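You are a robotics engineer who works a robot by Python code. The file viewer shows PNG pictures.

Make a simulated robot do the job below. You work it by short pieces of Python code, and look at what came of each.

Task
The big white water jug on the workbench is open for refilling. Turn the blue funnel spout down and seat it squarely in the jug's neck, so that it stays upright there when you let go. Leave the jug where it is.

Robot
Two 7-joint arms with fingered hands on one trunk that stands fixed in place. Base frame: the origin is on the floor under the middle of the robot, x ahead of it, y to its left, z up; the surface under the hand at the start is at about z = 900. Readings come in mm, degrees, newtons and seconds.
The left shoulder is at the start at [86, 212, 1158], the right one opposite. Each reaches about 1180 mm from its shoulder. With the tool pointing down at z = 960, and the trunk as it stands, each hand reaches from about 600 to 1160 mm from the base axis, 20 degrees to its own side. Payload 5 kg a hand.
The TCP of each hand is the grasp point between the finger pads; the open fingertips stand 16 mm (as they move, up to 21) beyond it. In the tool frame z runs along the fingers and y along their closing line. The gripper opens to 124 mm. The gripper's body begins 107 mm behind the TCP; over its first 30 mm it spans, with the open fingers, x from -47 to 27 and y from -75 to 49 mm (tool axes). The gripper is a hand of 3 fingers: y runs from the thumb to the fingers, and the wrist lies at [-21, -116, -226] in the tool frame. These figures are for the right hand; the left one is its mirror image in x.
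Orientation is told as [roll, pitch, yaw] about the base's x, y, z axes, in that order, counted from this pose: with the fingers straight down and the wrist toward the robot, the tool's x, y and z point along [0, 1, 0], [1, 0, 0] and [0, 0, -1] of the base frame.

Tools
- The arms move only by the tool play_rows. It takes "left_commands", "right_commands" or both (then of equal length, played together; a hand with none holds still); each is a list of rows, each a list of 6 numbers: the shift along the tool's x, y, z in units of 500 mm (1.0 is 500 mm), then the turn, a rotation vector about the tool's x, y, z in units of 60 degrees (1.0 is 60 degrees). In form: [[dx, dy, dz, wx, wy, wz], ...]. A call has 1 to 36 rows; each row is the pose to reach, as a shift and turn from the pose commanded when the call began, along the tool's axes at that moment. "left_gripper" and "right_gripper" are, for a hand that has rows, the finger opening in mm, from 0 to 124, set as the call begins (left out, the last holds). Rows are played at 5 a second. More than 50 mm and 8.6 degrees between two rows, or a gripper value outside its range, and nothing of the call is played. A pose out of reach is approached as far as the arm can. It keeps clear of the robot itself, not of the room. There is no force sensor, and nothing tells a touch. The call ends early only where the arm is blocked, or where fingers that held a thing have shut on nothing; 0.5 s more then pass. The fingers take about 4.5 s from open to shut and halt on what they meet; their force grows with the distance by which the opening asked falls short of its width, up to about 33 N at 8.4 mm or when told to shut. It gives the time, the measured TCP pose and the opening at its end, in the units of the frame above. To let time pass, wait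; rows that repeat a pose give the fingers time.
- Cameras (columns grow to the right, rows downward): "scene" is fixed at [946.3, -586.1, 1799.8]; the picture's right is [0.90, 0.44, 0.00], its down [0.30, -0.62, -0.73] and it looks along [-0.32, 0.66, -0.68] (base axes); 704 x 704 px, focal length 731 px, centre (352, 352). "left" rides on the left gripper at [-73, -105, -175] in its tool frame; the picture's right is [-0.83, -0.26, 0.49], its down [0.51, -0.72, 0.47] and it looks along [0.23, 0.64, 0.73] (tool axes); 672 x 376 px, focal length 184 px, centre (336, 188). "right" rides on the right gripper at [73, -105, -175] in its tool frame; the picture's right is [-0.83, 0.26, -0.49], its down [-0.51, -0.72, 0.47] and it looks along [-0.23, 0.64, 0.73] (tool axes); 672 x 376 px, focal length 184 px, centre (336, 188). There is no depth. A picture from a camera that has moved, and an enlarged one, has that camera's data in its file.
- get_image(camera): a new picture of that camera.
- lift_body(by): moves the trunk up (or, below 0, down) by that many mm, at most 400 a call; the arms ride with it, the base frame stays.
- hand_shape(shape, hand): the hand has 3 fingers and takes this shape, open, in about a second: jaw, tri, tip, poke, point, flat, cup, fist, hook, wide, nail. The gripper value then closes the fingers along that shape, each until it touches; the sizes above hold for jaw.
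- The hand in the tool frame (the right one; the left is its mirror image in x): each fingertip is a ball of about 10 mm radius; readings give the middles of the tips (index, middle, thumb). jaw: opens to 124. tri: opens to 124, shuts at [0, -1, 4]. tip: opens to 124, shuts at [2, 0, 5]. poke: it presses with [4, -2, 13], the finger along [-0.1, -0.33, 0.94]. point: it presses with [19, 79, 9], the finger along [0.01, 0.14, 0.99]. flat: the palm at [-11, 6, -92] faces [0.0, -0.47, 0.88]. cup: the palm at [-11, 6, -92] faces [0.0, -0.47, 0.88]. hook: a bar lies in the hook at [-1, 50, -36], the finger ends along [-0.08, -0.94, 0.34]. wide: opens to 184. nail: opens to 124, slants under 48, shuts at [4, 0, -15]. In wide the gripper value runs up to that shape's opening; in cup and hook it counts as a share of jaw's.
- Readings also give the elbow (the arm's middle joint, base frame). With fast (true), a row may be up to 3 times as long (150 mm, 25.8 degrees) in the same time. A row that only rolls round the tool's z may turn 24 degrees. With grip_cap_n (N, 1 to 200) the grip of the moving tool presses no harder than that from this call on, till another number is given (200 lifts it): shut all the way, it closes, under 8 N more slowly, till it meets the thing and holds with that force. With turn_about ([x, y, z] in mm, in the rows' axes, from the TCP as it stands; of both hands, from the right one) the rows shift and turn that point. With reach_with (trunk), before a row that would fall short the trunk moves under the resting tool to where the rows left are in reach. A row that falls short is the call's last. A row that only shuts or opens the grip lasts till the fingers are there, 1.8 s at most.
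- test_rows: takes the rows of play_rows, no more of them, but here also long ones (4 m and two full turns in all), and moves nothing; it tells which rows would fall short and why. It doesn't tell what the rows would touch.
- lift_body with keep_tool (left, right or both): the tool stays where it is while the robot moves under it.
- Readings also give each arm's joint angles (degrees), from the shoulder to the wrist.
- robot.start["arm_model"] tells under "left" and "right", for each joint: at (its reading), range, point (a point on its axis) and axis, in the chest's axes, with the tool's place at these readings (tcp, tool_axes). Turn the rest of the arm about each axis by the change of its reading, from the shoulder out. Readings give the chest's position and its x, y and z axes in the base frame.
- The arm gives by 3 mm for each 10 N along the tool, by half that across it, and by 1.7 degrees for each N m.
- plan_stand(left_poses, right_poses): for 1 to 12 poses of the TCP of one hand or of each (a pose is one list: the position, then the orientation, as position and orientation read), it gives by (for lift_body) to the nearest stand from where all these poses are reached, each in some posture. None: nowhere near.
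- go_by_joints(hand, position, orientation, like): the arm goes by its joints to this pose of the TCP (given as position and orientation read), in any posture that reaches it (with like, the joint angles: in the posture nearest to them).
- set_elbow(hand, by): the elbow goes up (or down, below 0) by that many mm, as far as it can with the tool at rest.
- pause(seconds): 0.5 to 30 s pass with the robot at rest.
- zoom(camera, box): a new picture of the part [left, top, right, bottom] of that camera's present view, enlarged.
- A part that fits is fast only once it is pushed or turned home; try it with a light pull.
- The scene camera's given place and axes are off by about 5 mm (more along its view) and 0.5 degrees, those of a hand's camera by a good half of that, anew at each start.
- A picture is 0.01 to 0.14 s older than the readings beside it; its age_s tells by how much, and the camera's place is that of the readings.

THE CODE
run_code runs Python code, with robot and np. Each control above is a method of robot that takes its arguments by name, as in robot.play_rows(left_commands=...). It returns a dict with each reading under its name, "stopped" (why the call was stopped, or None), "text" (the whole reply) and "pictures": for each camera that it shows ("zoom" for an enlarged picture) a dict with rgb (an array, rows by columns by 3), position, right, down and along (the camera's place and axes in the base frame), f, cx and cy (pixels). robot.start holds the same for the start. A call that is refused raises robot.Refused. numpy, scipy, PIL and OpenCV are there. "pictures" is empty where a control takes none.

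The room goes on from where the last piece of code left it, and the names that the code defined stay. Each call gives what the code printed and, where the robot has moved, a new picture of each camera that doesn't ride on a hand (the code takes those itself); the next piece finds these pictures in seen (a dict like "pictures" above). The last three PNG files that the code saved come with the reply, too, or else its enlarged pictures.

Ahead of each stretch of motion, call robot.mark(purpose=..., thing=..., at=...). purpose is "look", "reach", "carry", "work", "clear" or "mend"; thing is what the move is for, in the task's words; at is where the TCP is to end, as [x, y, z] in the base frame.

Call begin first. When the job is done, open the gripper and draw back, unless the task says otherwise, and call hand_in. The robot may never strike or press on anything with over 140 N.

Request:
begin()

```text
The code runs in /workdir/runs/start0.
clock: 0.0
left_position: [777.5, 320.9, 1415.8]
left_orientation: [-0.1, 0.1, 0.0]
left_grip_width: 123.6
left_shape: jaw
left_fingertips: [[-8.7, 71.2, 3.5], [15.6, 71.6, 4.5], [0.5, -71.5, 1.5]]
left_joint angles: [135.9, 38.1, -42.8, 77.6, 62.6, -115.2, 25.5]
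left_elbow: [461.7, 488.5, 1271.0]
right_position: [666.2, -332.3, 1390.5]
right_orientation: [-0.1, 0.0, -0.1]
right_grip_width: 123.8
right_shape: jaw
right_fingertips: [[8.7, 71.0, 3.9], [-16.5, 72.7, 4.7], [0.3, -72.3, 1.5]]
right_joint angles: [20.0, 130.8, 42.2, 96.4, 114.3, -73.8, 32.9]
right_elbow: [182.8, -560.0, 1471.6]
trunk travel left (down, up): [-351.0, 213.0]
chest position: [68.6, -0.4, 1168.5]
chest axes: [[0.8433, 0.0, -0.5375], [0.0, 1.0, 0.0], [0.5375, 0.0, 0.8433]]
at 0 s; pictures: scene
```

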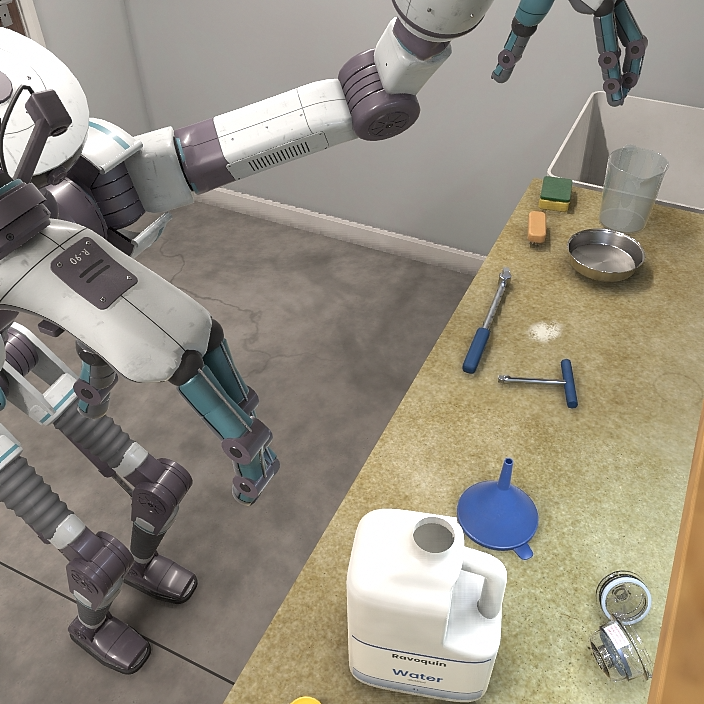

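```python
from PIL import Image
import json
print({k:v for k,v in robot.start.items() if k not in('pictures','text')})
S=robot.start['pictures']['scene']
print({k:v for k,v in S.items() if k!='rgb'})
z1=robot.zoom(camera='scene',box=[440,440,560,570])['pictures']['zoom']
z2=robot.zoom(camera='scene',box=[330,490,530,704])['pictures']['zoom']
R0=robot.get_image(camera='right')['pictures']['right']
L0=robot.get_image(camera='left')['pictures']['left']
Image.fromarray(z1['rgb']).save('z1.png');Image.fromarray(z2['rgb']).save('z2.png')
Image.fromarray(np.vstack([R0['rgb'],L0['rgb']])).resize((1344,1504),Image.LANCZOS).save('h.png')
for p in (z1,z2,R0,L0): print({k:(v if k!='rgb' else v.shape) for k,v in p.items()})
```

```text
{'stopped': None, 'clock': 0.0, 'left_position': [777.5, 320.9, 1415.8], 'left_orientation': [-0.1, 0.1, 0.0], 'left_grip_width': 123.6, 'left_shape': 'jaw', 'left_fingertips': [[-8.7, 71.2, 3.5], [15.6, 71.6, 4.5], [0.5, -71.5, 1.5]], 'left_joint angles': [135.9, 38.1, -42.8, 77.6, 62.6, -115.2, 25.5], 'left_elbow': [461.7, 488.5, 1271.0], 'right_position': [666.2, -332.3, 1390.5], 'right_orientation': [-0.1, 0.0, -0.1], 'right_grip_width': 123.8, 'right_shape': 'jaw', 'right_fingertips': [[8.7, 71.0, 3.9], [-16.5, 72.7, 4.7], [0.3, -72.3, 1.5]], 'right_joint angles': [20.0, 130.8, 42.2, 96.4, 114.3, -73.8, 32.9], 'right_elbow': [182.8, -560.0, 1471.6], 'trunk travel left (down, up)': [-351.0, 213.0], 'chest position': [68.6, -0.4, 1168.5], 'chest axes': [[0.8433, 0.0, -0.5375], [0.0, 1.0, 0.0], [0.5375, 0.0, 0.8433]], 'arm_model': {'left': {'at': [135.89, 38.09, -42.76, 77.56, 62.59, -115.17, 25.46], 'range': [[-66.0, 170.0], [-23.0, 147.0], [-147.0, 147.0], [2.0, 144.0], [-164.0, 164.0], [-115.0, 115.0], [-172.0, 172.0]], 'point': [[20.0, 127.9, 0.0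], [20.0, 211.7, 0.0], [98.6, 300.3, 81.1], [273.6, 487.6, 299.5], [278.8, 458.4, 442.3], [245.1, 341.6, 716.8], [296.6, 341.6, 697.6]], 'axis': [[0.0, -1.0, 0.0], [-0.718, 0.0, 0.696], [-0.5478, -0.6168, -0.5652], [0.8027, -0.5779, -0.1473], [0.1123, 0.389, -0.9144], [-0.1505, -0.9029, -0.4026], [-0.9367, 0.0, 0.3501]], 'slides': [False, False, False, False, False, False, False], 'tcp': [463.9, 320.3, 588.9], 'tool_axes': [[0.0, 1.0, -0.0001], [0.8433, 0.0001, 0.5374], [0.5374, -0.0001, -0.8433]]}, 'right': {'at': [20.0, 130.79, 42.25, 96.44, 114.3, -73.81, 32.89], 'range': [[-66.0, 170.0], [-23.0, 147.0], [-147.0, 147.0], [2.0, 144.0], [-164.0, 164.0], [-115.0, 115.0], [-172.0, 172.0]], 'point': [[20.0, -128.0, 0.0], [20.0, -211.7, 0.0], [-12.1, -320.4, 88.1], [-68.2, -558.2, 319.9], [2.7, -509.7, 437.8], [165.8, -353.1, 635.4], [217.3, -353.1, 616.2]], 'axis': [[0.0, -1.0, 0.0], [-0.9397, 0.0, -0.3421], [-0.2235, -0.7571, 0.6139], [-0.8235, 0.4836, 0.2966], [0.5432, 0.5214, 0.6581], [0.1898, -0.8397, 0.5087], [0.9369, -0.0001, -0.3496]], 'slides': [False, False, False, False, False, False, False], 'tcp': [384.7, -331.8, 507.6], 'tool_axes': [[0.0001, 1.0, 0.0], [0.843, -0.0001, 0.5379], [0.5379, 0.0, -0.843]]}}}
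{'position': array([ 946.3, -586.1, 1799.8]), 'right': array([0.9003, 0.4353, 0.    ]), 'down': array([ 0.298 , -0.6165, -0.7288]), 'along': array([-0.3172,  0.6561, -0.6847]), 'f': 730.7, 'cx': 352.0, 'cy': 352.0, 'age_s': 0.094}
{'position': array([ 946.3, -586.1, 1799.8]), 'right': array([0.9003, 0.4353, 0.    ]), 'down': array([ 0.298 , -0.6165, -0.7288]), 'along': array([-0.3172,  0.6561, -0.6847]), 'f': 3957.2, 'cx': -449.5, 'cy': -476.6, 'age_s': 0.094, 'rgb': (704, 704, 3)}
{'position': array([ 946.3, -586.1, 1799.8]), 'right': array([0.9003, 0.4353, 0.    ]), 'down': array([ 0.298 , -0.6165, -0.7288]), 'along': array([-0.3172,  0.6561, -0.6847]), 'f': 2403.9, 'cx': 95.4, 'cy': -454.0, 'age_s': 0.094, 'rgb': (704, 704, 3)}
{'position': array([ 561.6, -257.8, 1565.9]), 'right': array([ 0.2609, -0.83  ,  0.493 ]), 'down': array([-0.7216, -0.5068, -0.4716]), 'along': array([ 0.6413, -0.2327, -0.7311]), 'f': 184.4, 'cx': 336.0, 'cy': 188.0, 'age_s': 0.112, 'rgb': (376, 672, 3)}
{'position': array([ 672.1,  247.7, 1591.4]), 'right': array([-0.263 , -0.8301, -0.4917]), 'down': array([-0.722 ,  0.5074, -0.4704]), 'along': array([ 0.64  ,  0.2313, -0.7328]), 'f': 184.4, 'cx': 336.0, 'cy': 188.0, 'age_s': 0.085, 'rgb': (376, 672, 3)}
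at 0 s; pictures: z1.png, z2.png, h.png
```

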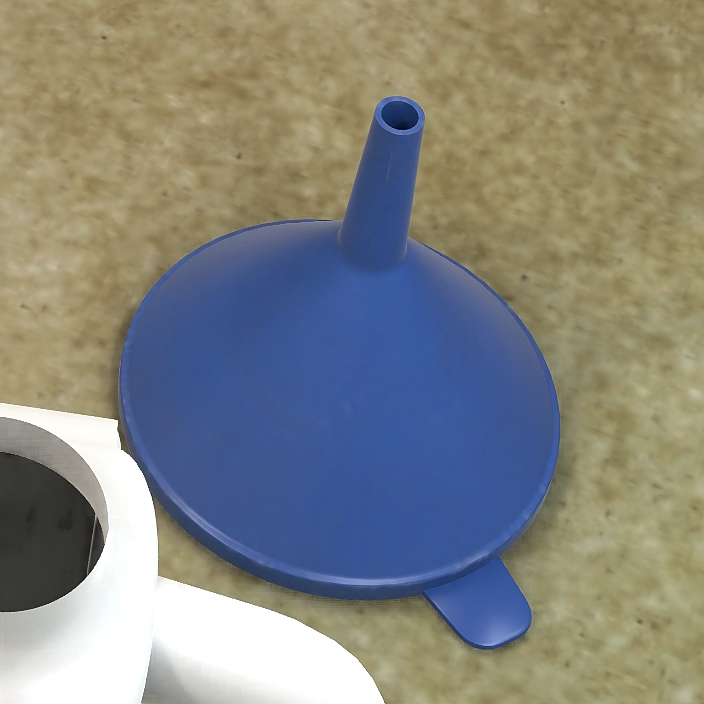

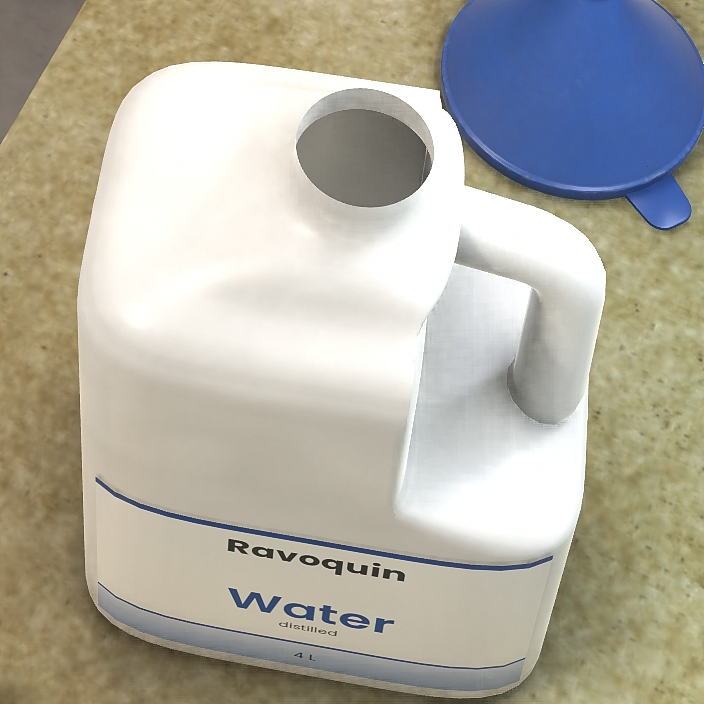

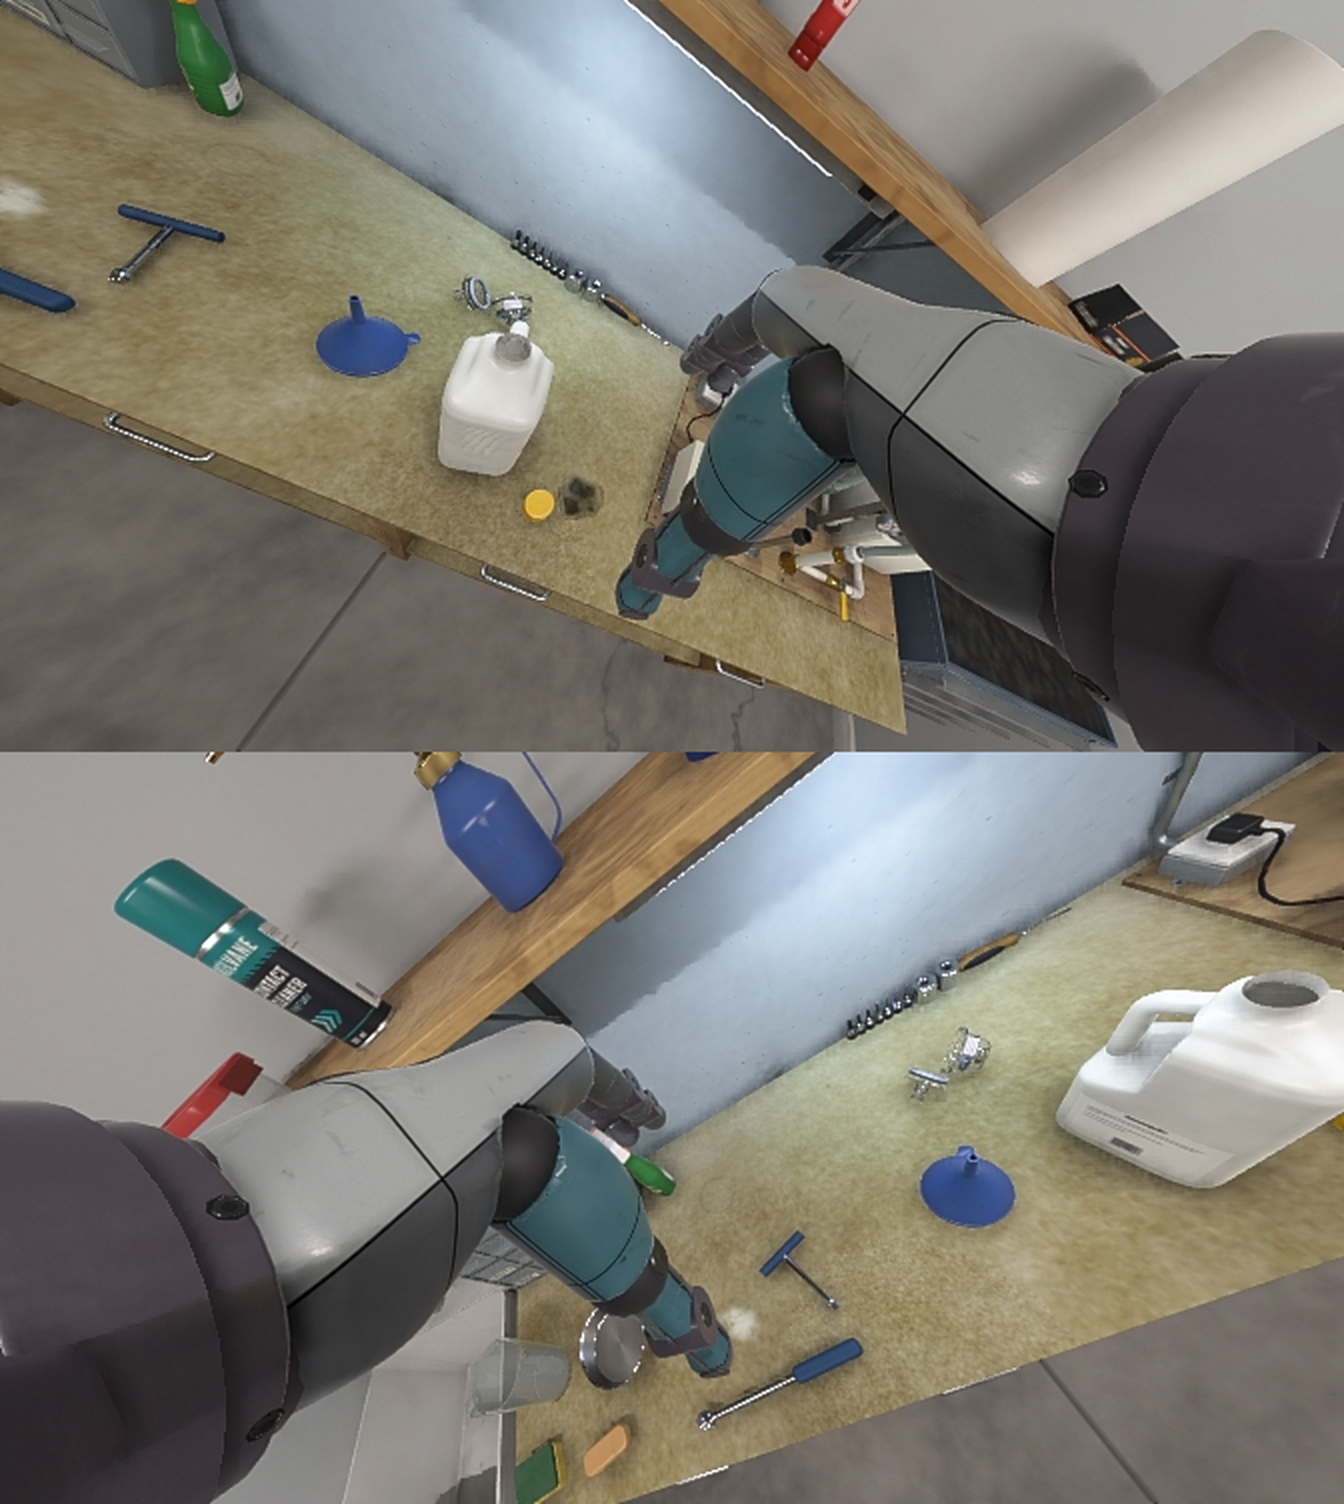

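```python
zr=robot.zoom(camera='right',box=[150,135,220,205])['pictures']['zoom']
zr2=robot.zoom(camera='right',box=[205,150,295,240])['pictures']['zoom']
zl=robot.zoom(camera='left',box=[450,185,515,250])['pictures']['zoom']
zl2=robot.zoom(camera='left',box=[590,90,672,172])['pictures']['zoom']
z3=robot.zoom(camera='scene',box=[380,490,497,607])['pictures']['zoom']
for p in (zr,zr2,zl,zl2,z3): print({k:(v if k!='rgb' else v.shape) for k,v in p.items()})
Image.fromarray(np.hstack([zr['rgb'],zr2['rgb']])).save('a.png')
Image.fromarray(np.hstack([zl['rgb'],zl2['rgb']])).save('b.png')
Image.fromarray(z3['rgb']).save('c.png')
```

```text
{'position': array([ 561.6, -257.8, 1565.9]), 'right': array([ 0.2609, -0.83  ,  0.493 ]), 'down': array([-0.7216, -0.5068, -0.4716]), 'along': array([ 0.6413, -0.2327, -0.7311]), 'f': 990.7, 'cx': 1147.1, 'cy': 284.7, 'age_s': 0.112, 'rgb': (376, 672, 3)}
{'position': array([ 561.6, -257.8, 1565.9]), 'right': array([ 0.2609, -0.83  ,  0.493 ]), 'down': array([-0.7216, -0.5068, -0.4716]), 'along': array([ 0.6413, -0.2327, -0.7311]), 'f': 770.5, 'cx': 695.3, 'cy': 158.8, 'age_s': 0.112, 'rgb': (376, 672, 3)}
{'position': array([ 672.1,  247.7, 1591.4]), 'right': array([-0.263 , -0.8301, -0.4917]), 'down': array([-0.722 ,  0.5074, -0.4704]), 'along': array([ 0.64  ,  0.2313, -0.7328]), 'f': 1066.9, 'cx': -511.4, 'cy': 17.4, 'age_s': 0.085, 'rgb': (376, 672, 3)}
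{'position': array([ 672.1,  247.7, 1591.4]), 'right': array([-0.263 , -0.8301, -0.4917]), 'down': array([-0.722 ,  0.5074, -0.4704]), 'along': array([ 0.64  ,  0.2313, -0.7328]), 'f': 845.7, 'cx': -868.7, 'cy': 449.4, 'age_s': 0.085, 'rgb': (376, 672, 3)}
{'position': array([ 946.3, -586.1, 1799.8]), 'right': array([0.9003, 0.4353, 0.    ]), 'down': array([ 0.298 , -0.6165, -0.7288]), 'along': array([-0.3172,  0.6561, -0.6847]), 'f': 4396.9, 'cx': -168.5, 'cy': -830.4, 'age_s': 0.094, 'rgb': (704, 704, 3)}
at 0 s; pictures: a.png, b.png, c.png
```

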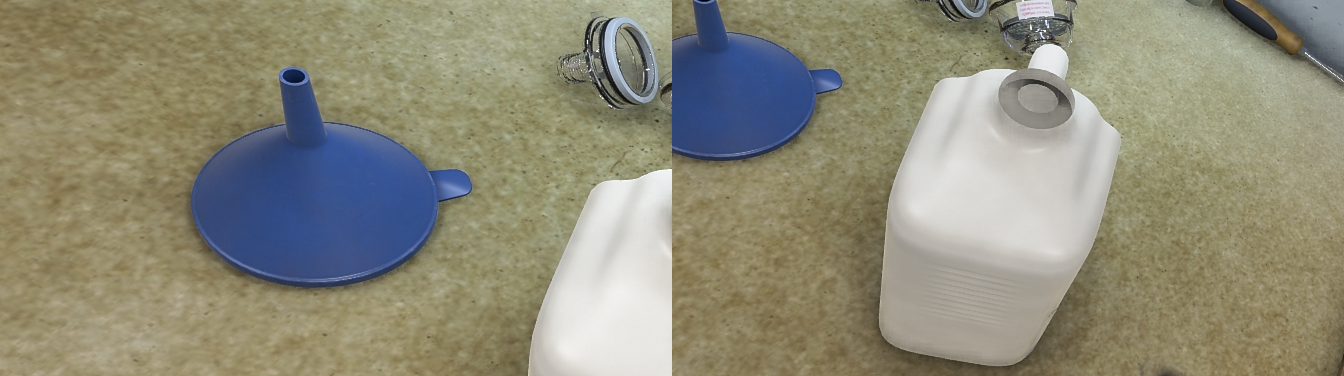

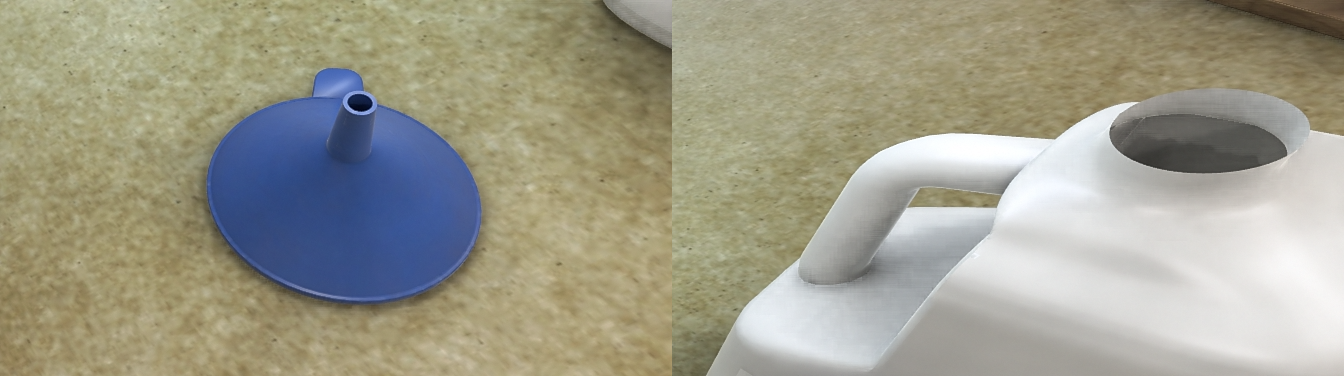

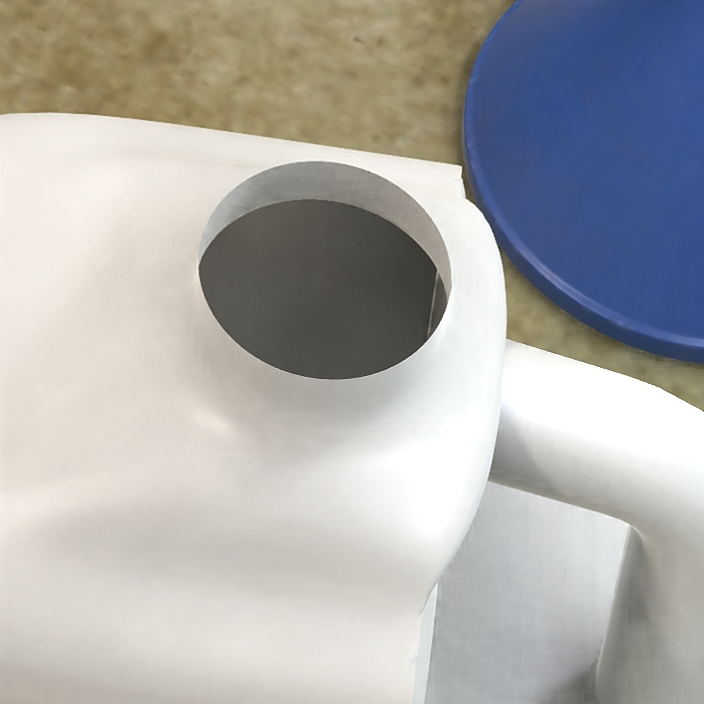

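```python
from scipy.optimize import least_squares
from scipy.spatial.transform import Rotation as Rot
import cv2
np.set_printoptions(precision=2,suppress=True,linewidth=160)
def ray(p,u,v):
    d=p['along']+p['right']*(u-p['cx'])/p['f']+p['down']*(v-p['cy'])/p['f']
    return np.array(p['position'],float),d/np.linalg.norm(d)
def proj(p,X):
    X=np.asarray(X,float)-p['position']
    w=X@p['along']
    return np.stack([p['cx']+p['f']*(X@p['right'])/w,p['cy']+p['f']*(X@p['down'])/w],-1)
def tri(obs):
    A=np.zeros((3,3));b=np.zeros(3)
    rs=[ray(*o) for o in obs]
    for o,d in rs:
        M=np.eye(3)-np.outer(d,d);A+=M;b+=M@o
    X=np.linalg.solve(A,b)
    return X,[round(float(np.linalg.norm(np.cross(X-o,d))),1) for o,d in rs]
def onz(p,u,v,z):
    o,d=ray(p,u,v);return o+d*(z-o[2])/d[2]
print('tip',tri([(z1,399.5,115),(zr,293,75.5),(zl,359.5,103)]))
print('tab end',tri([(z1,506,642),(zr,470,181),(zl,339,69)]))
print('neck',tri([(z3,325,270),(zr2,1037-672,98),(zl2,1210-672,130)]))
rim={'s':(z1,[(120,380),(135,315),(180,262),(240,229),(305,219),(450,256),(505,300),(545,360),(560,425)]),
 'r':(zr,[(191,200),(205,164),(240,137),(280,124),(350,125),(400,145),(430,175),(438,205)]),
 'l':(zl,[(207,180),(222,135),(260,108),(300,98),(410,116),(455,153),(481,210)])}
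for z in (900,905,910,915):
  for k,(p,pts) in rim.items():
    P=np.array([onz(p,u,v,z) for u,v in pts])
    r=least_squares(lambda a:np.hypot(P[:,0]-a[0],P[:,1]-a[1])-a[2],[P[:,0].mean(),P[:,1].mean(),50])
    print(z,k,r.x,np.abs(r.fun).max().round(2))
neck={'s':(z3,[(199,262),(222,200),(265,170),(315,161),(380,176),(430,218),(451,280),(430,338),(385,370),(335,379),(270,364),(220,322)]),
'r':(zr2,[(999-672,94),(1010-672,75),(1032-672,68),(1060-672,77),(1075-672,102),(1065-672,122),(1043-672,129),(1012-672,118)]),
'l':(zl2,[(1110-672,132),(1140-672,102),(1215-672,88),(1280-672,100),(1310-672,128),(1280-672,161),(1210-672,173),(1140-672,161)])}
for z in (1130,1140,1150,1160,1170,1180):
  for k,(p,pts) in neck.items():
    P=np.array([onz(p,u,v,z) for u,v in pts])
    r=least_squares(lambda a:np.hypot(P[:,0]-a[0],P[:,1]-a[1])-a[2],[P[:,0].mean(),P[:,1].mean(),50])
    print(z,k,r.x,np.abs(r.fun).max().round(2))
```

```text
tip (array([ 859.34,   51.95, 1018.69]), [11.4, 4.2, 8.0])
tab end (array([920.95,   2.82, 892.51]), [12.1, 4.7, 8.1])
neck (array([ 832.04, -180.26, 1151.43]), [10.1, 3.1, 7.8])
900 s [869.76  60.15  58.47] 0.56
900 r [855.32  46.32  57.88] 0.31
900 l [852.    49.91  57.92] 0.78
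905 s [870.19  56.56  58.14] 0.55
905 r [853.11  44.04  57.44] 0.31
905 l [850.7   51.34  57.51] 0.77
910 s [870.61  52.97  57.82] 0.55
910 r [850.91  41.75  57.01] 0.31
910 l [849.4   52.77  57.09] 0.77
915 s [871.04  49.38  57.49] 0.55
915 r [848.7   39.47  56.58] 0.31
915 l [848.1   54.2   56.67] 0.76
1130 s [ 836.75 -160.32   22.09] 0.09
1130 r [ 844.37 -179.78   22.18] 0.25
1130 l [ 832.38 -202.43   22.06] 0.6
1140 s [ 838.38 -166.67   21.76] 0.09
1140 r [ 837.88 -181.57   21.68] 0.24
1140 l [ 828.91 -192.68   21.58] 0.58
1150 s [ 840.02 -173.03   21.43] 0.09
1150 r [ 831.39 -183.36   21.17] 0.24
1150 l [ 825.43 -182.92   21.1 ] 0.57
1160 s [ 841.65 -179.39   21.1 ] 0.09
1160 r [ 824.91 -185.15   20.66] 0.23
1160 l [ 821.96 -173.17   20.62] 0.56
1170 s [ 843.29 -185.74   20.77] 0.08
1170 r [ 818.42 -186.94   20.15] 0.22
1170 l [ 818.48 -163.41   20.15] 0.55
1180 s [ 844.92 -192.1    20.44] 0.08
1180 r [ 811.93 -188.73   19.64] 0.22
1180 l [ 815.01 -153.65   19.67] 0.53
at 0 s; pictures: none, as the robot has not moved
```

```python
zf1=robot.zoom(camera='scene',box=[480,0,660,180])['pictures']['zoom']
zf2=robot.zoom(camera='scene',box=[60,300,300,540])['pictures']['zoom']
B0=np.array([[0,1,0],[1,0,0],[0,0,-1.]]).T
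def Rof(o): return Rot.from_euler('xyz',o,degrees=True).as_matrix()@B0
def oof(R): return Rot.from_matrix(R@B0.T).as_euler('xyz',degrees=True)
st=dict(robot.start)
def pose(h,s=None):
    s=s or st
    return np.array(s[h+'_position'],float),Rof(s[h+'_orientation'])
def tips(h,s=None):
    s=s or st
    p,R=pose(h,s);return p+np.array(s[h+'_fingertips'])@R.T
def draw(p,pts,rad=None,col=(255,0,0),im=None):
    im=np.ascontiguousarray(p['rgb']).copy() if im is None else im
    for X in pts:
        u=proj(p,X);r=2 if rad is None else rad*p['f']/((X-p['position'])@p['along'])
        cv2.circle(im,(int(u[0]*16),int(u[1]*16)),int(r*16),col,1,cv2.LINE_AA,4)
    return im
Image.fromarray(np.hstack([draw(zf1,tips('left'),10),draw(zf2,tips('right'),10)])).save('a.png')
AM=robot.start['arm_model']
def fk(h,q,s=None,allp=False):
    s=s or st
    m=AM[h];R=np.eye(3);t=np.zeros(3);pts=[]
    for i in range(7):
        a=np.array(m['axis'][i]);a/=np.linalg.norm(a);c=np.array(m['point'][i])
        pts.append(R@c+t)
        Ri=Rot.from_rotvec(a*np.radians(q[i]-m['at'][i])).as_matrix()
        t=t+R@(c-Ri@c);R=R@Ri
    C=np.array(s['chest axes']).T;cp=np.array(s['chest position'])
    p=cp+C@(R@np.array(m['tcp'])+t);RR=C@R@np.array(m['tool_axes']).T
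    if allp: return p,RR,[cp+C@x for x in pts]
    return p,RR
for h in('left','right'): print(fk(h,st[h+'_joint angles'],allp=True))
def ik(h,p,R,q0):
    lo,hi=np.array(AM[h]['range']).T
    q0=np.clip(q0,lo+.01,hi-.01)
    def f(q):
        a,b=fk(h,q);return np.r_[a-p,Rot.from_matrix(b@R.T).as_rotvec()*300,(q-q0)*0.02]
    r=least_squares(f,q0,bounds=(lo,hi));return r.x,np.linalg.norm(r.fun[:6])
# shelf edge & bench edge
print('bench edge',onz(S,226,700,900),onz(S,533,183,900))
for z in (1300,1350,1400,1450):
    print(z,onz(S,648,703,z),onz(S,703,420,z),onz(R0,330,0,z),onz(R0,500,135,z),onz(L0,410,0,z),onz(L0,260,119,z))
```

```text
(array([ 776.14,  319.79, 1415.65]), array([[-0.,  1., -0.],
       [ 1.,  0.,  0.],
       [ 0., -0., -1.]]), [array([  85.47,  127.5 , 1157.75]), array([  85.47,  211.3 , 1157.75]), array([ 195.32,  299.92, 1183.91]), array([ 460.26,  487.25, 1274.05]), array([ 541.38,  457.94, 1391.66]), array([ 660.45,  340.9 , 1641.17]), array([ 693.55,  340.94, 1597.29])])
(array([ 666.12, -332.6 , 1389.7 ]), array([[ 0.,  1.,  0.],
       [ 1., -0.,  0.],
       [ 0.,  0., -1.]]), [array([  85.47, -128.4 , 1157.75]), array([  85.47, -212.1 , 1157.75]), array([ 105.75, -320.78, 1249.32]), array([ 183.06, -558.56, 1474.97]), array([ 306.29, -510.19, 1536.25]), array([ 550.23, -353.84, 1615.15]), array([ 583.33, -353.86, 1571.27])])
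bench edge [ 658.06 -335.44  900.  ] [661.94 994.25 900.  ]
1300 [1038.38 -327.07 1300.  ] [1041.28  -49.57 1300.  ] [1927.87   52.69 1300.  ] [ 2390.88 -1654.58  1300.  ] [1493.87 -152.74 1300.  ] [1510.23  563.32 1300.  ]
1350 [1029.17 -352.98 1350.  ] [1031.78 -103.24 1350.  ] [1670.95   -5.69 1350.  ] [ 2046.9  -1391.93  1350.  ] [1352.87  -84.03 1350.  ] [1366.42  509.16 1350.  ]
1400 [1019.96 -378.9  1400.  ] [1022.27 -156.92 1400.  ] [1414.04  -64.08 1400.  ] [ 1702.92 -1129.27  1400.  ] [1211.87  -15.32 1400.  ] [1222.61  455.01 1400.  ]
1450 [1010.75 -404.81 1450.  ] [1012.77 -210.59 1450.  ] [1157.13 -122.46 1450.  ] [1358.94 -866.62 1450.  ] [1070.86   53.39 1450.  ] [1078.8   400.85 1450.  ]
at 0 s; pictures: a.png
```

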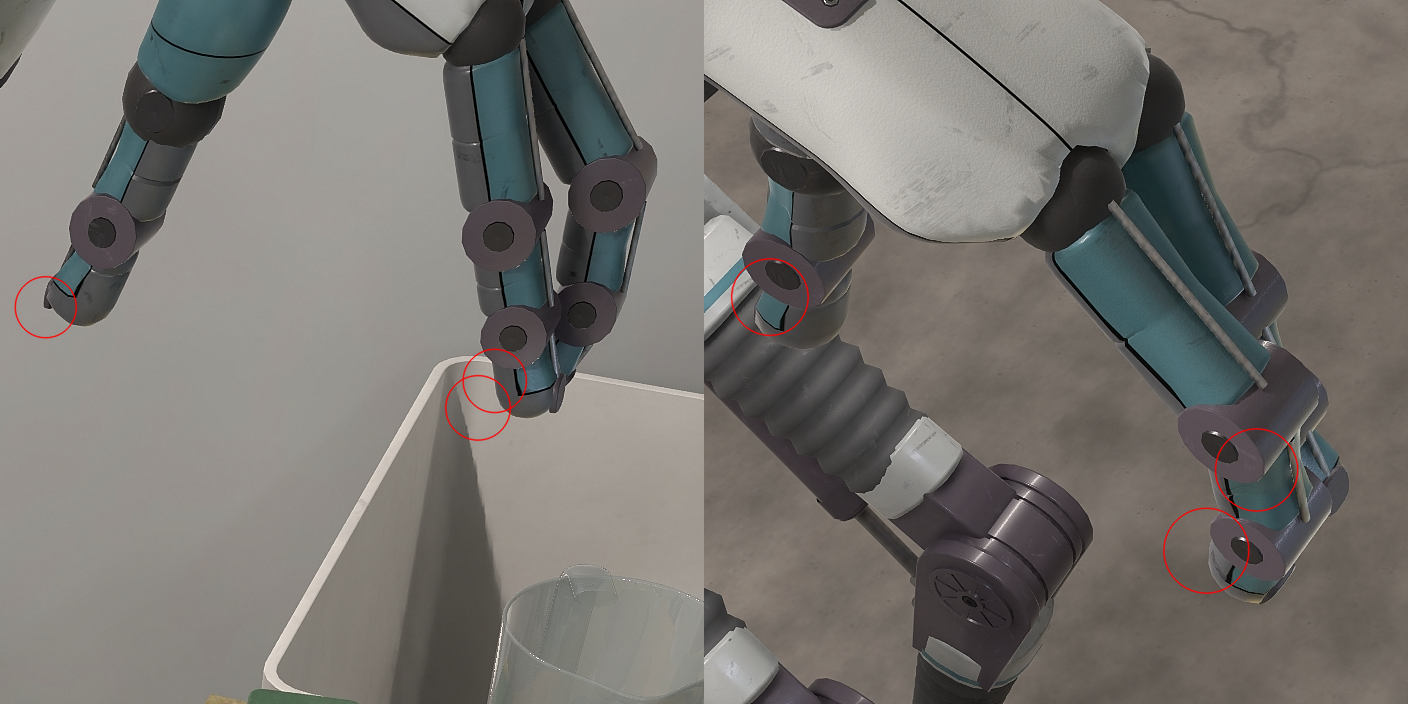

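```python
def zoomat(cam,P,X,half):
    u=proj(P,X);H,W=P['rgb'].shape[:2]
    hw=half*W/H
    l=int(np.clip(u[0]-hw,0,W-2*hw));t=int(np.clip(u[1]-half,0,H-2*half))
    return robot.zoom(camera=cam,box=[l,t,int(l+2*hw),int(t+2*half)])['pictures']['zoom']
Xw=onz(S,540,380,905)
ws=zoomat('scene',S,onz(S,522,345,905),80);wr=zoomat('right',R0,Xw+[-50,0,0],36);wl=zoomat('left',L0,Xw+[-70,30,0],55)
Image.fromarray(ws['rgb']).save('a.png')
Image.fromarray(np.hstack([wr['rgb'],wl['rgb']])).save('b.png')
fr1=zoomat('right',R0,tips('right')[2],32);fr2=zoomat('right',R0,tips('right')[0],32)
fl1=zoomat('left',L0,tips('left')[2],32);fl2=zoomat('left',L0,tips('left')[0],32)
Image.fromarray(np.vstack([np.hstack([draw(fr1,tips('right'),10),draw(fr2,tips('right'),10)]),np.hstack([draw(fl1,tips('left'),10),draw(fl2,tips('left'),10)])])).save('c.png')
```

```text
at 0 s; pictures: a.png, b.png, c.png
```

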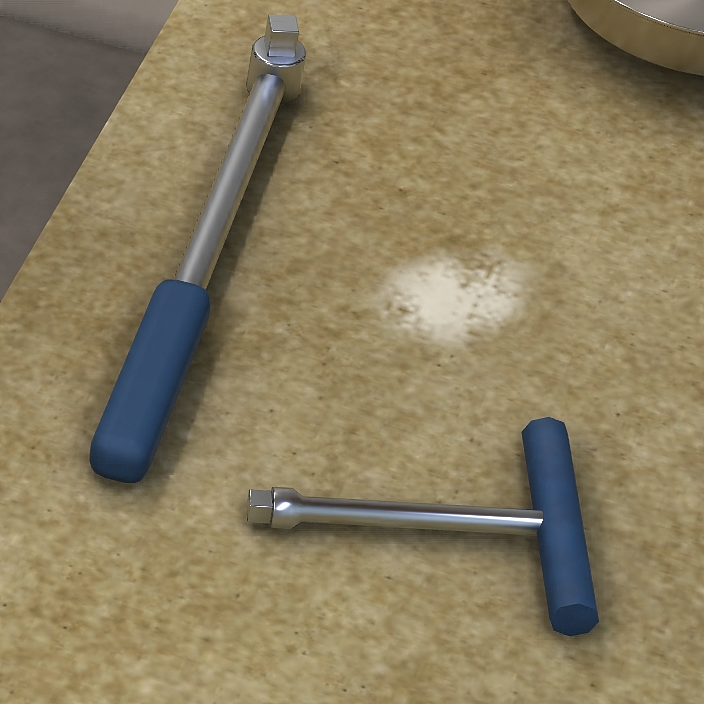

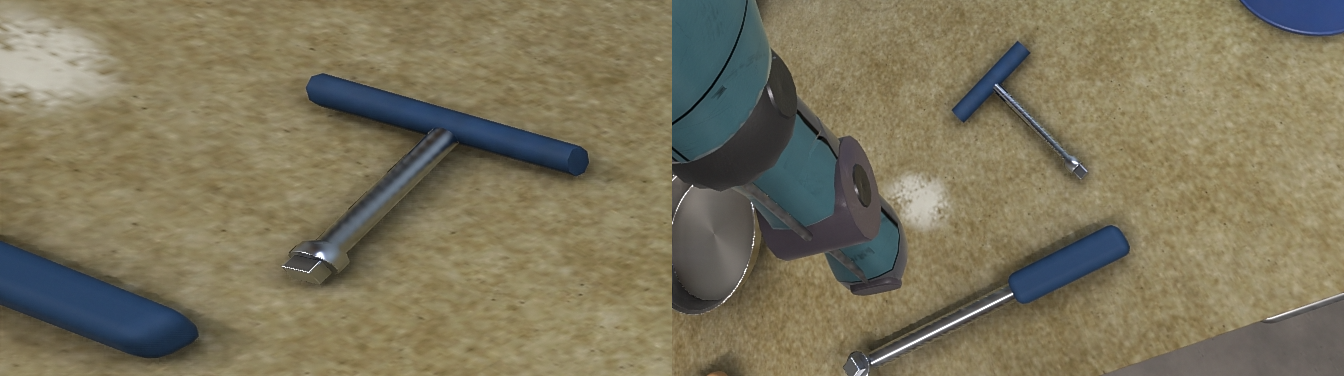

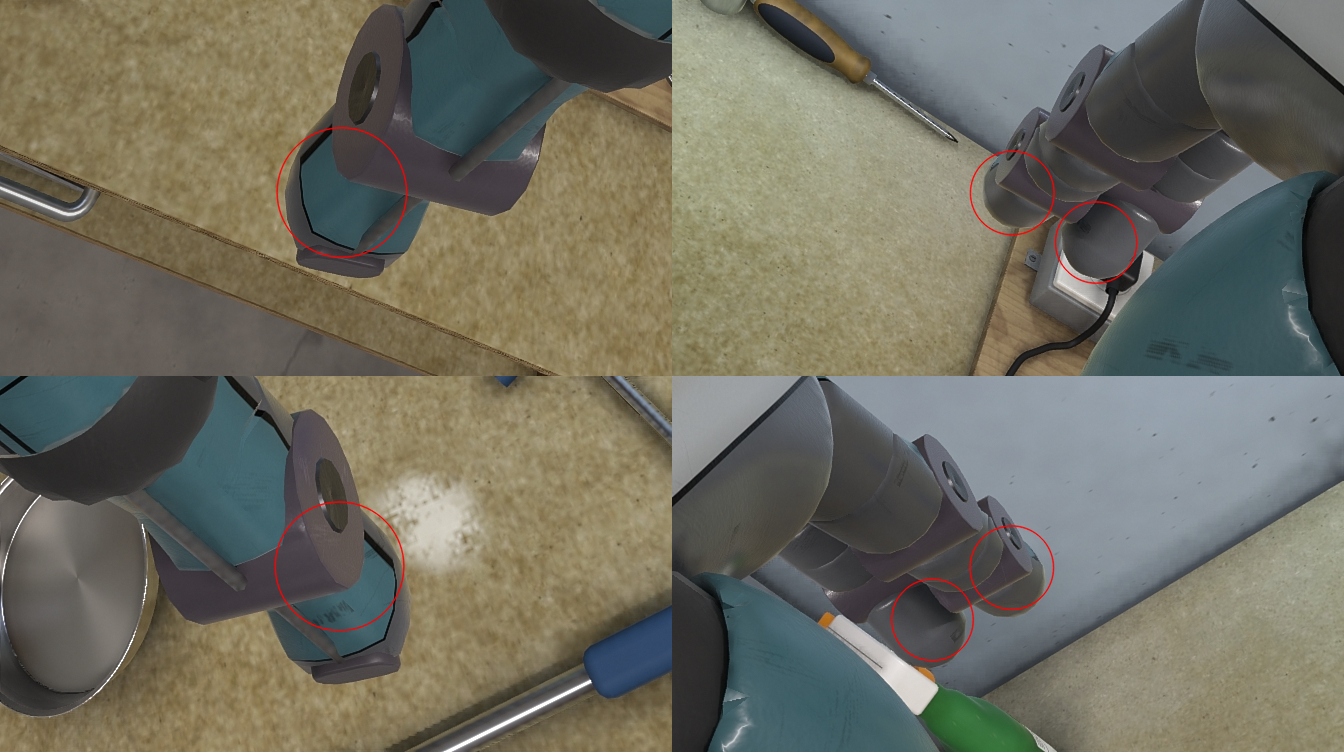

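```python
def corr(p,c):
    # c: shift (3) and rotvec in degrees (3), in the camera's own axes
    M=np.array([p['right'],p['down'],p['along']]).T
    U,_,Vt=np.linalg.svd(M);M=U@Vt
    M2=M@Rot.from_rotvec(np.radians(c[3:])).as_matrix()
    q=dict(p);q['position']=p['position']+M@c[:3];q['right'],q['down'],q['along']=M2.T
    return q
PTS={'tip':[('s',z1,399.5,115),('r',zr,293,75.5),('l',zl,359.5,103)],
 'tab':[('s',z1,506,642),('r',zr,470,181),('l',zl,339,69)],
 'T1':[('s',ws,574,619),('r',wr,578,161),('l',wl,1023-672,47)],
 'T2':[('s',ws,544,433),('r',wr,319,90),('l',wl,958-672,116)],
 'T3':[('s',ws,249,507),('r',wr,296,276),('l',wl,1083-672,176)]}
KN=[('s',zf1,82,294,tips('left')[2],1.5),('s',zf1,525,388,tips('left')[0],1.5),('s',zf2,96,312,tips('right')[2],1.5),('s',zf2,548,562,tips('right')[1],1.5),
 ('r',fr2,347,190,tips('right')[0],1),('r',fr2,430,240,tips('right')[1],1),('r',fr1,351,197,tips('right')[2],1.5),
 ('l',fl2,334,202,tips('left')[0],1),('l',fl2,255,253,tips('left')[1],1),('l',fl1,340,227,tips('left')[2],1.5)]
CIR={'rim':[(k,p,pts) for k,(p,pts) in rim.items()],'neck':[(k,p,pts) for k,(p,pts) in neck.items()]}
C0={'rim':[855,50,908,57],'neck':[830,-181,1151,21]}
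def BA():
    names=list(PTS);cn=list(CIR)
    x0=np.r_[np.zeros(18),np.concatenate([tri([o[1:] for o in PTS[n]])[0] for n in names]),np.concatenate([C0[n] for n in cn])]
    def un(x):
        return {'s':x[:6],'r':x[6:12],'l':x[12:18]},dict(zip(names,x[18:18+3*len(names)].reshape(-1,3))),dict(zip(cn,x[18+3*len(names):].reshape(-1,4)))
    def f(x):
        c,P,Cc=un(x);r=[c['s']/[5,5,8,.5,.5,.5],c['r']/[3,3,4,.3,.3,.3],c['l']/[3,3,4,.3,.3,.3]]
        def e(k,p,u,v,X):
            q=corr(p,c[k]);return (proj(q,X)-[u,v])*((X-q['position'])@q['along'])/q['f']
        for n in names:
            for k,p,u,v in PTS[n]: r.append(e(k,p,u,v,P[n])/(0.7 if n=='tip' else 1.2))
        for k,p,u,v,X,s in KN: r.append(e(k,p,u,v,X)/s)
        for n in cn:
            a=Cc[n]
            for k,p,pts in CIR[n]:
                q=corr(p,c[k]);Q=np.array([onz(q,u,v,a[2]) for u,v in pts])
                r.append((np.hypot(Q[:,0]-a[0],Q[:,1]-a[1])-a[3])/1.2)
        return np.concatenate(r)
    r=least_squares(f,x0);sd=np.sqrt(np.diag(np.linalg.inv(r.jac.T@r.jac)))
    print('cost',r.cost,len(r.fun));
    for a,b in zip(un(r.x),un(sd)):
        for k in a: print(k,a[k],'+-',b[k])
    return un(r.x)
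CC,PP,CI=BA()
```

```text
cost 8.412469808727147 120
s [-4.88 -1.66  5.94 -0.09 -0.57  0.55] +- [2.09 2.38 2.71 0.19 0.15 0.15]
r [-1.25  0.49  0.05  0.1  -0.13  0.16] +- [0.93 1.13 1.79 0.2  0.15 0.14]
l [-0.26 -2.8   2.37  0.01  0.26 -0.18] +- [1.06 1.08 1.65 0.2  0.19 0.12]
tip [ 853.06   47.54 1024.53] +- [1.45 1.16 2.23]
tab [913.29  -1.39 900.34] +- [1.99 1.42 3.35]
T1 [899.87 300.03 907.27] +- [1.97 2.2  3.69]
T2 [864.86 393.07 908.36] +- [1.95 2.68 4.01]
T3 [772.12 308.25 905.31] +- [1.79 2.18 3.75]
rim [853.04  47.16 906.01  57.52] +- [1.79 1.38 3.21 0.52]
neck [ 827.11 -181.9  1155.95   20.97] +- [1.18 0.93 1.75 0.24]
at 0 s; pictures: none, as the robot has not moved
```

```python
from scipy import ndimage as ndi
def bluemask(p):
    a=cv2.GaussianBlur(p['rgb'].astype(np.float32),(0,0),0.7)
    m=((a[...,2]-a[...,0])>18)&((a[...,2]-a[...,1])>14)
    l,n=ndi.label(m)
    if n==0: return m
    k=np.argmax(ndi.sum(m,l,range(1,n+1)))+1
    return ndi.binary_fill_holes(l==k)
def outline(p):
    m=bluemask(p).astype(np.uint8)
    c=max(cv2.findContours(m,cv2.RETR_EXTERNAL,cv2.CHAIN_APPROX_NONE)[0],key=len)[:,0,:].astype(float)
    return c
def basis(a):
    a=a/np.linalg.norm(a);u=np.cross(a,[1,0,0.]);u/=np.linalg.norm(u);return a,u,np.cross(a,u)
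def circ(c,a,r,n=72):
    a,u,v=basis(np.array(a,float));t=np.linspace(0,2*np.pi,n,endpoint=False)
    return c+r*(np.outer(np.cos(t),u)+np.outer(np.sin(t),v))
from scipy.spatial import ConvexHull
def sd_model(q,c,a,prof,U):
    # c: middle of the mouth, a: axis to the spout; prof [(h,r)]
    cs=[proj(q,circ(c+a*h,a,r)) for h,r in prof];out=[]
    for i in range(len(cs)-1):
        E=ConvexHull(np.vstack([cs[i],cs[i+1]])).equations
        out.append((U@E[:,:2].T+E[:,2]).max(1))
    return np.min(out,0)*((c-q['position'])@q['along'])/q['f']
views=[(corr(z1,CC['s']),outline(z1)[::4]),(corr(zr,CC['r']),outline(zr)[::2]),(corr(zl,CC['l']),outline(zl)[::2])]
def f(x):
    prof=[(0,x[3]),(x[4],x[3]),(x[5],x[6]),(x[7],x[8])]
    return np.concatenate([sd_model(q,x[:3],np.array([0,0,1.]),prof,U) for q,U in views])
r=least_squares(f,[853,47,900,57.5,7,65,10,124,6.5],loss='cauchy',f_scale=0.5);print(r.x)
x=r.x;PROF=[(0,x[3]),(x[4],x[3]),(x[5],x[6]),(x[7],x[8])];F0=x[:3].copy()
def drawf(q,c,a,prof=None,im=None,col=(255,255,0)):
    im=np.ascontiguousarray(q['rgb']).copy() if im is None else im
    for h,rr in (prof or PROF):
        cv2.polylines(im,[(proj(q,circ(c+np.array(a)*h,a,rr))*16).astype(np.int32)],True,col,1,cv2.LINE_AA,4)
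    return im
Image.fromarray(drawf(views[0][0],F0,[0,0,1.])).save('a.png')
Image.fromarray(np.hstack([drawf(v[0],F0,[0,0,1.]) for v in views[1:]])).save('b.png')
```

```text
[852.98  46.91 901.72  57.35   4.42  47.1    9.19 123.92   5.53]
at 0 s; pictures: a.png, b.png
```

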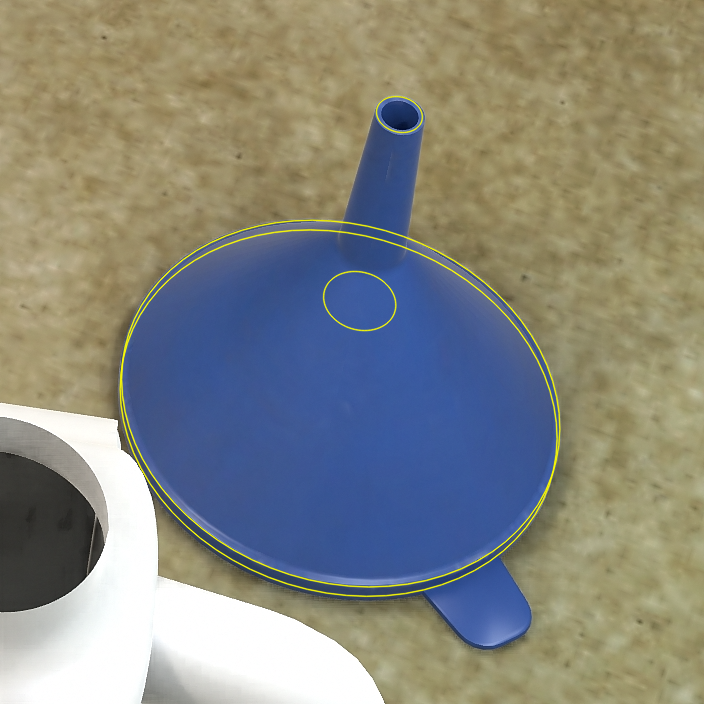

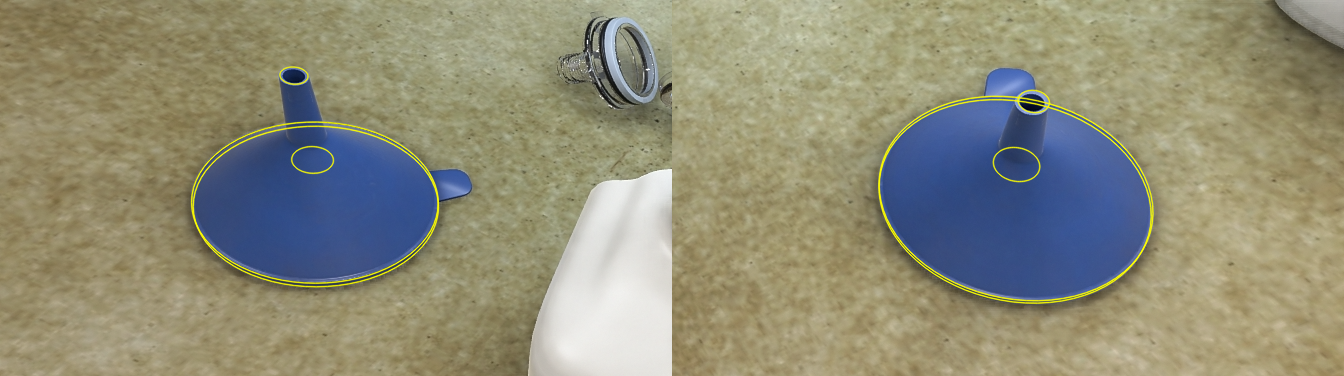

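```python
PROF=[(0,57.4),(6,57.4),(6.1,56.0),(74,8.3),(125.3,5.7)];F0=np.array([853,47.1,900.])
from scipy.interpolate import CubicSpline
from scipy.spatial.transform import Slerp
def rows_of(h,poses,s=None):
    p0,R0_=pose(h,s)
    return [list(map(float,np.r_[R0_.T@(p-p0)/500,np.degrees(Rot.from_matrix(R0_.T@R).as_rotvec())/60])) for p,R in poses]
def ease(n,a=0.25):
    t=np.linspace(0,1,2001);v=np.minimum(1,np.minimum(t,1-t)/a);v=np.sin(v*np.pi/2)
    s=np.cumsum(v);s=(s-s[0])/(s[-1]-s[0]);return np.interp(np.arange(1,n+1)/n,t,s)
def bez(ctrl,s):
    from math import comb
    ctrl=np.array(ctrl,float);k=len(ctrl)-1;t=np.linspace(0,1,1001)
    P=sum(comb(k,i)*np.outer(t**i*(1-t)**(k-i),ctrl[i]) for i in range(k+1))
    L=np.r_[0,np.cumsum(np.linalg.norm(np.diff(P,axis=0),axis=1))]
    if L[-1]<1e-6: return np.repeat(P[:1],len(s),0)
    return np.stack([np.interp(s*L[-1],L,P[:,j]) for j in range(3)],1)
def path(ctrl,Ra,Rb,n,r0=0,r1=1):
    s=ease(n);P=bez(ctrl,s);u=np.clip((s-r0)/(r1-r0),0,1)
    if r0>0 or r1<1: u=0.5*u+0.5*(u*u*(3-2*u))
    RR=Slerp([0,1],Rot.from_matrix([Ra,Rb]))(u).as_matrix()
    return list(zip(P,RR))
def steps(h,poses):
    ps=[pose(h)]+poses
    return max(np.linalg.norm(a[0]-b[0]) for a,b in zip(ps,ps[1:])),max(np.degrees(Rot.from_matrix(a[1].T@b[1]).magnitude()) for a,b in zip(ps,ps[1:]))
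def track(h,key):
    q=np.array(st[h+'_joint angles']);cur=pose(h)
    for k in key:
        w=0
        for p,R in path([cur[0],k[0]],cur[1],k[1],8):
            q,e=ik(h,p,R,q);w=max(w,e)
        print('  ',h,k[0],oof(k[1]),'q',q.round(0),'err',round(w,1),'elbow',fk(h,q,allp=True)[2][3].round(0));cur=k
for psi in (0,20):
    key=[(np.array([853,47,992.]),Rof([0,0,psi])),(np.array([800,80,1290.]),Rof([-90,0,0]))]
    track('left',key);print(robot.test_rows(left_commands=rows_of('left',key))['text'])
key=[(np.array([800,-60,1290.]),Rof([90,0,0])),(np.array([800,-10,1290.]),Rof([90,0,0])),(np.array([827,-182,1305.]),Rof([0,0,0])),(np.array([827,-182,1210.]),Rof([0,0,0]))]
track('right',key);print(robot.test_rows(right_commands=rows_of('right',key))['text'])
```

```text
left [853.  47. 992.] [0. 0. 0.] q [104.  27. -57.  96.  43. -94.  52.] err 0.0 elbow [ 509.  403. 1038.]
   left [ 800.   80. 1290.] [-90.   0.   0.] q [ 84.  26. -11. 105.  76. -59.  76.] err 0.0 elbow [444. 416. 913.]
every row is in reach
left fingertips at the last pose, as now bent (base frame): [[871.0, 76.0, 1299.0], [871.0, 75.0, 1274.0], [728.0, 78.0, 1290.0]]
   left [853.  47. 992.] [ 0.  0. 20.] q [ 106.   24.  -60.   94.   37. -105.   70.] err 0.0 elbow [ 522.  376. 1048.]
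   left [ 800.   80. 1290.] [-90.   0.   0.] q [ 83.  25. -10. 105.  75. -61.  75.] err 0.0 elbow [446. 407. 909.]
every row is in reach
left fingertips at the last pose, as now bent (base frame): [[871.0, 76.0, 1299.0], [871.0, 75.0, 1274.0], [728.0, 78.0, 1290.0]]
   right [ 800.  -60. 1290.] [90.  0.  0.] q [-41. 123.  83. 106. 151.  -6.  39.] err 0.0 elbow [ 367. -593. 1235.]
   right [ 800.  -10. 1290.] [90.  0.  0.] q [-37. 128.  78. 106. 152.   0.  41.] err 0.0 elbow [ 391. -567. 1261.]
   right [ 827. -182. 1305.] [0. 0. 0.] q [ -3. 147.  52.  85. 109. -64.  42.] err 0.0 elbow [ 345. -449. 1484.]
   right [ 827. -182. 1210.] [0. 0. 0.] q [ -6. 145.  48.  93. 102. -57.  50.] err 0.0 elbow [ 355. -466. 1463.]
every row is in reach
right fingertips at the last pose, as now bent (base frame): [[898.0, -172.0, 1206.0], [899.0, -197.0, 1205.0], [755.0, -181.0, 1208.0]]
at 0 s; pictures: scene
```

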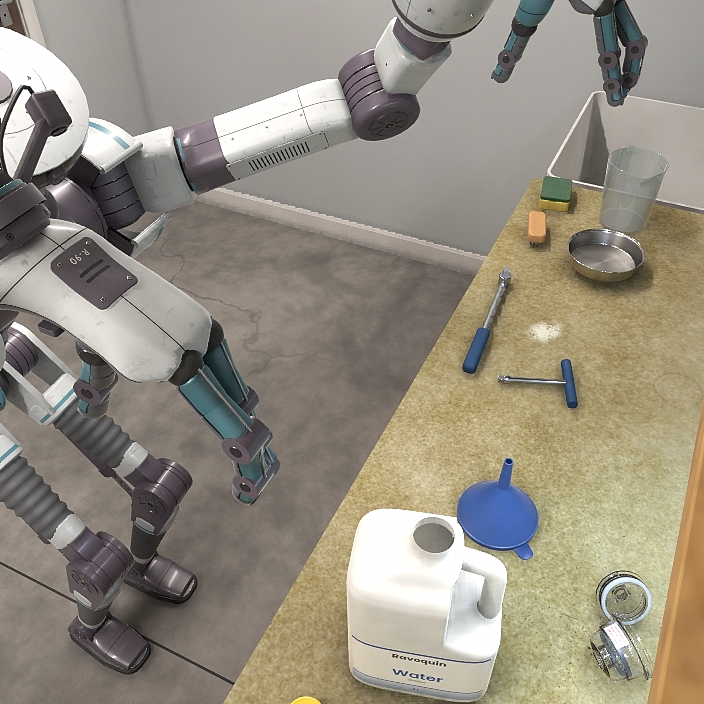

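```python
def upd(r):
    for k,v in r.items():
        if k not in('pictures',): st[k]=v
    print(r['text']);return r
def play(left=None,right=None,**kw):
    a={}
    if left: a['left_commands']=rows_of('left',left);print('L steps',steps('left',left))
    if right: a['right_commands']=rows_of('right',right);print('R steps',steps('right',right))
    return upd(robot.play_rows(**a,**kw))
G=np.array([851.5,46.5,992.])
robot.mark(purpose='reach',thing='blue funnel',at=list(map(float,G)))
upd(robot.hand_shape(shape='tri',hand='left'))
p,R=pose('left')
P=path([p,[830,120,1270],G+[0,0,210],G+[0,0,120],G],R,Rof([0,0,0]),17)
play(left=P,left_gripper=50)
def cam(name):
    k=name[0];return corr(robot.get_image(camera=name)['pictures'][name],CC[k])
def zat(name,X,half):
    return corr(zoomat(name,cam(name),X,half),CC[name[0]])
L1=cam('left')
a=zat('left',F0+[0,0,60],55);b=zat('scene',F0+[0,0,70],70)
Image.fromarray(draw(a,tips('left'),10,im=drawf(a,F0,[0,0,1.]))).resize((1344,752),Image.LANCZOS).save('a.png')
Image.fromarray(draw(b,tips('left'),10,im=drawf(b,F0,[0,0,1.]))).save('b.png')
print(tips('left'))
```

```text
clock: 0.9
left_position: [777.5, 320.9, 1415.9]
left_orientation: [-0.1, 0.1, 0.0]
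left_grip_width: 121.9
left_shape: tri
left_fingertips: [[-12.3, 70.8, 4.2], [12.2, 70.8, 5.2], [0.5, -71.5, 1.5]]
left_joint angles: [135.9, 38.1, -42.8, 77.6, 62.6, -115.2, 25.5]
left_elbow: [461.7, 488.5, 1271.0]
right_position: [666.2, -332.3, 1390.5]
right_orientation: [-0.1, 0.0, -0.1]
right_grip_width: 123.8
right_shape: jaw
right_fingertips: [[8.7, 71.0, 3.9], [-16.5, 72.7, 4.7], [0.3, -72.3, 1.5]]
right_joint angles: [20.0, 130.8, 42.2, 96.4, 114.3, -73.8, 32.9]
right_elbow: [182.8, -560.0, 1471.6]
trunk travel left (down, up): [-351.0, 213.0]
chest position: [68.5, -0.4, 1168.5]
chest axes: [[0.8433, 0.0, -0.5375], [0.0, 1.0, 0.0], [0.5375, 0.0, 0.8433]]
L steps (np.float64(39.07267944848718), np.float64(0.010165959842402717))
clock: 4.7
left_position: [850.7, 45.4, 991.7]
left_orientation: [-0.1, 0.1, 0.0]
left_grip_width: 50.3
left_shape: tri
left_fingertips: [[-12.5, 33.7, 5.0], [12.5, 34.7, 5.5], [0.2, -35.5, 3.3]]
left_joint angles: [113.7, 31.3, -70.5, 96.6, 51.4, -87.2, 59.4]
left_elbow: [508.7, 431.7, 1102.7]
right_position: [666.4, -332.3, 1390.4]
right_orientation: [-0.1, 0.0, -0.1]
right_grip_width: 123.8
right_shape: jaw
right_fingertips: [[8.7, 71.0, 3.9], [-16.5, 72.7, 4.7], [0.3, -72.3, 1.5]]
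right_joint angles: [20.2, 130.9, 42.3, 96.2, 114.5, -73.9, 32.8]
right_elbow: [184.4, -556.1, 1473.5]
left joints allow a turn about the tool's z of: [200.0, -140.0]
trunk travel left (down, up): [-351.0, 213.0]
chest position: [68.7, -0.5, 1166.0]
chest axes: [[0.8422, 0.0, -0.5392], [0.0, 1.0, 0.0], [0.5392, 0.0, 0.8422]]
[[884.39  32.89 986.66]
 [885.39  57.89 986.12]
 [815.19  45.59 988.46]]
at 5 s; pictures: scene, a.png, b.png
```

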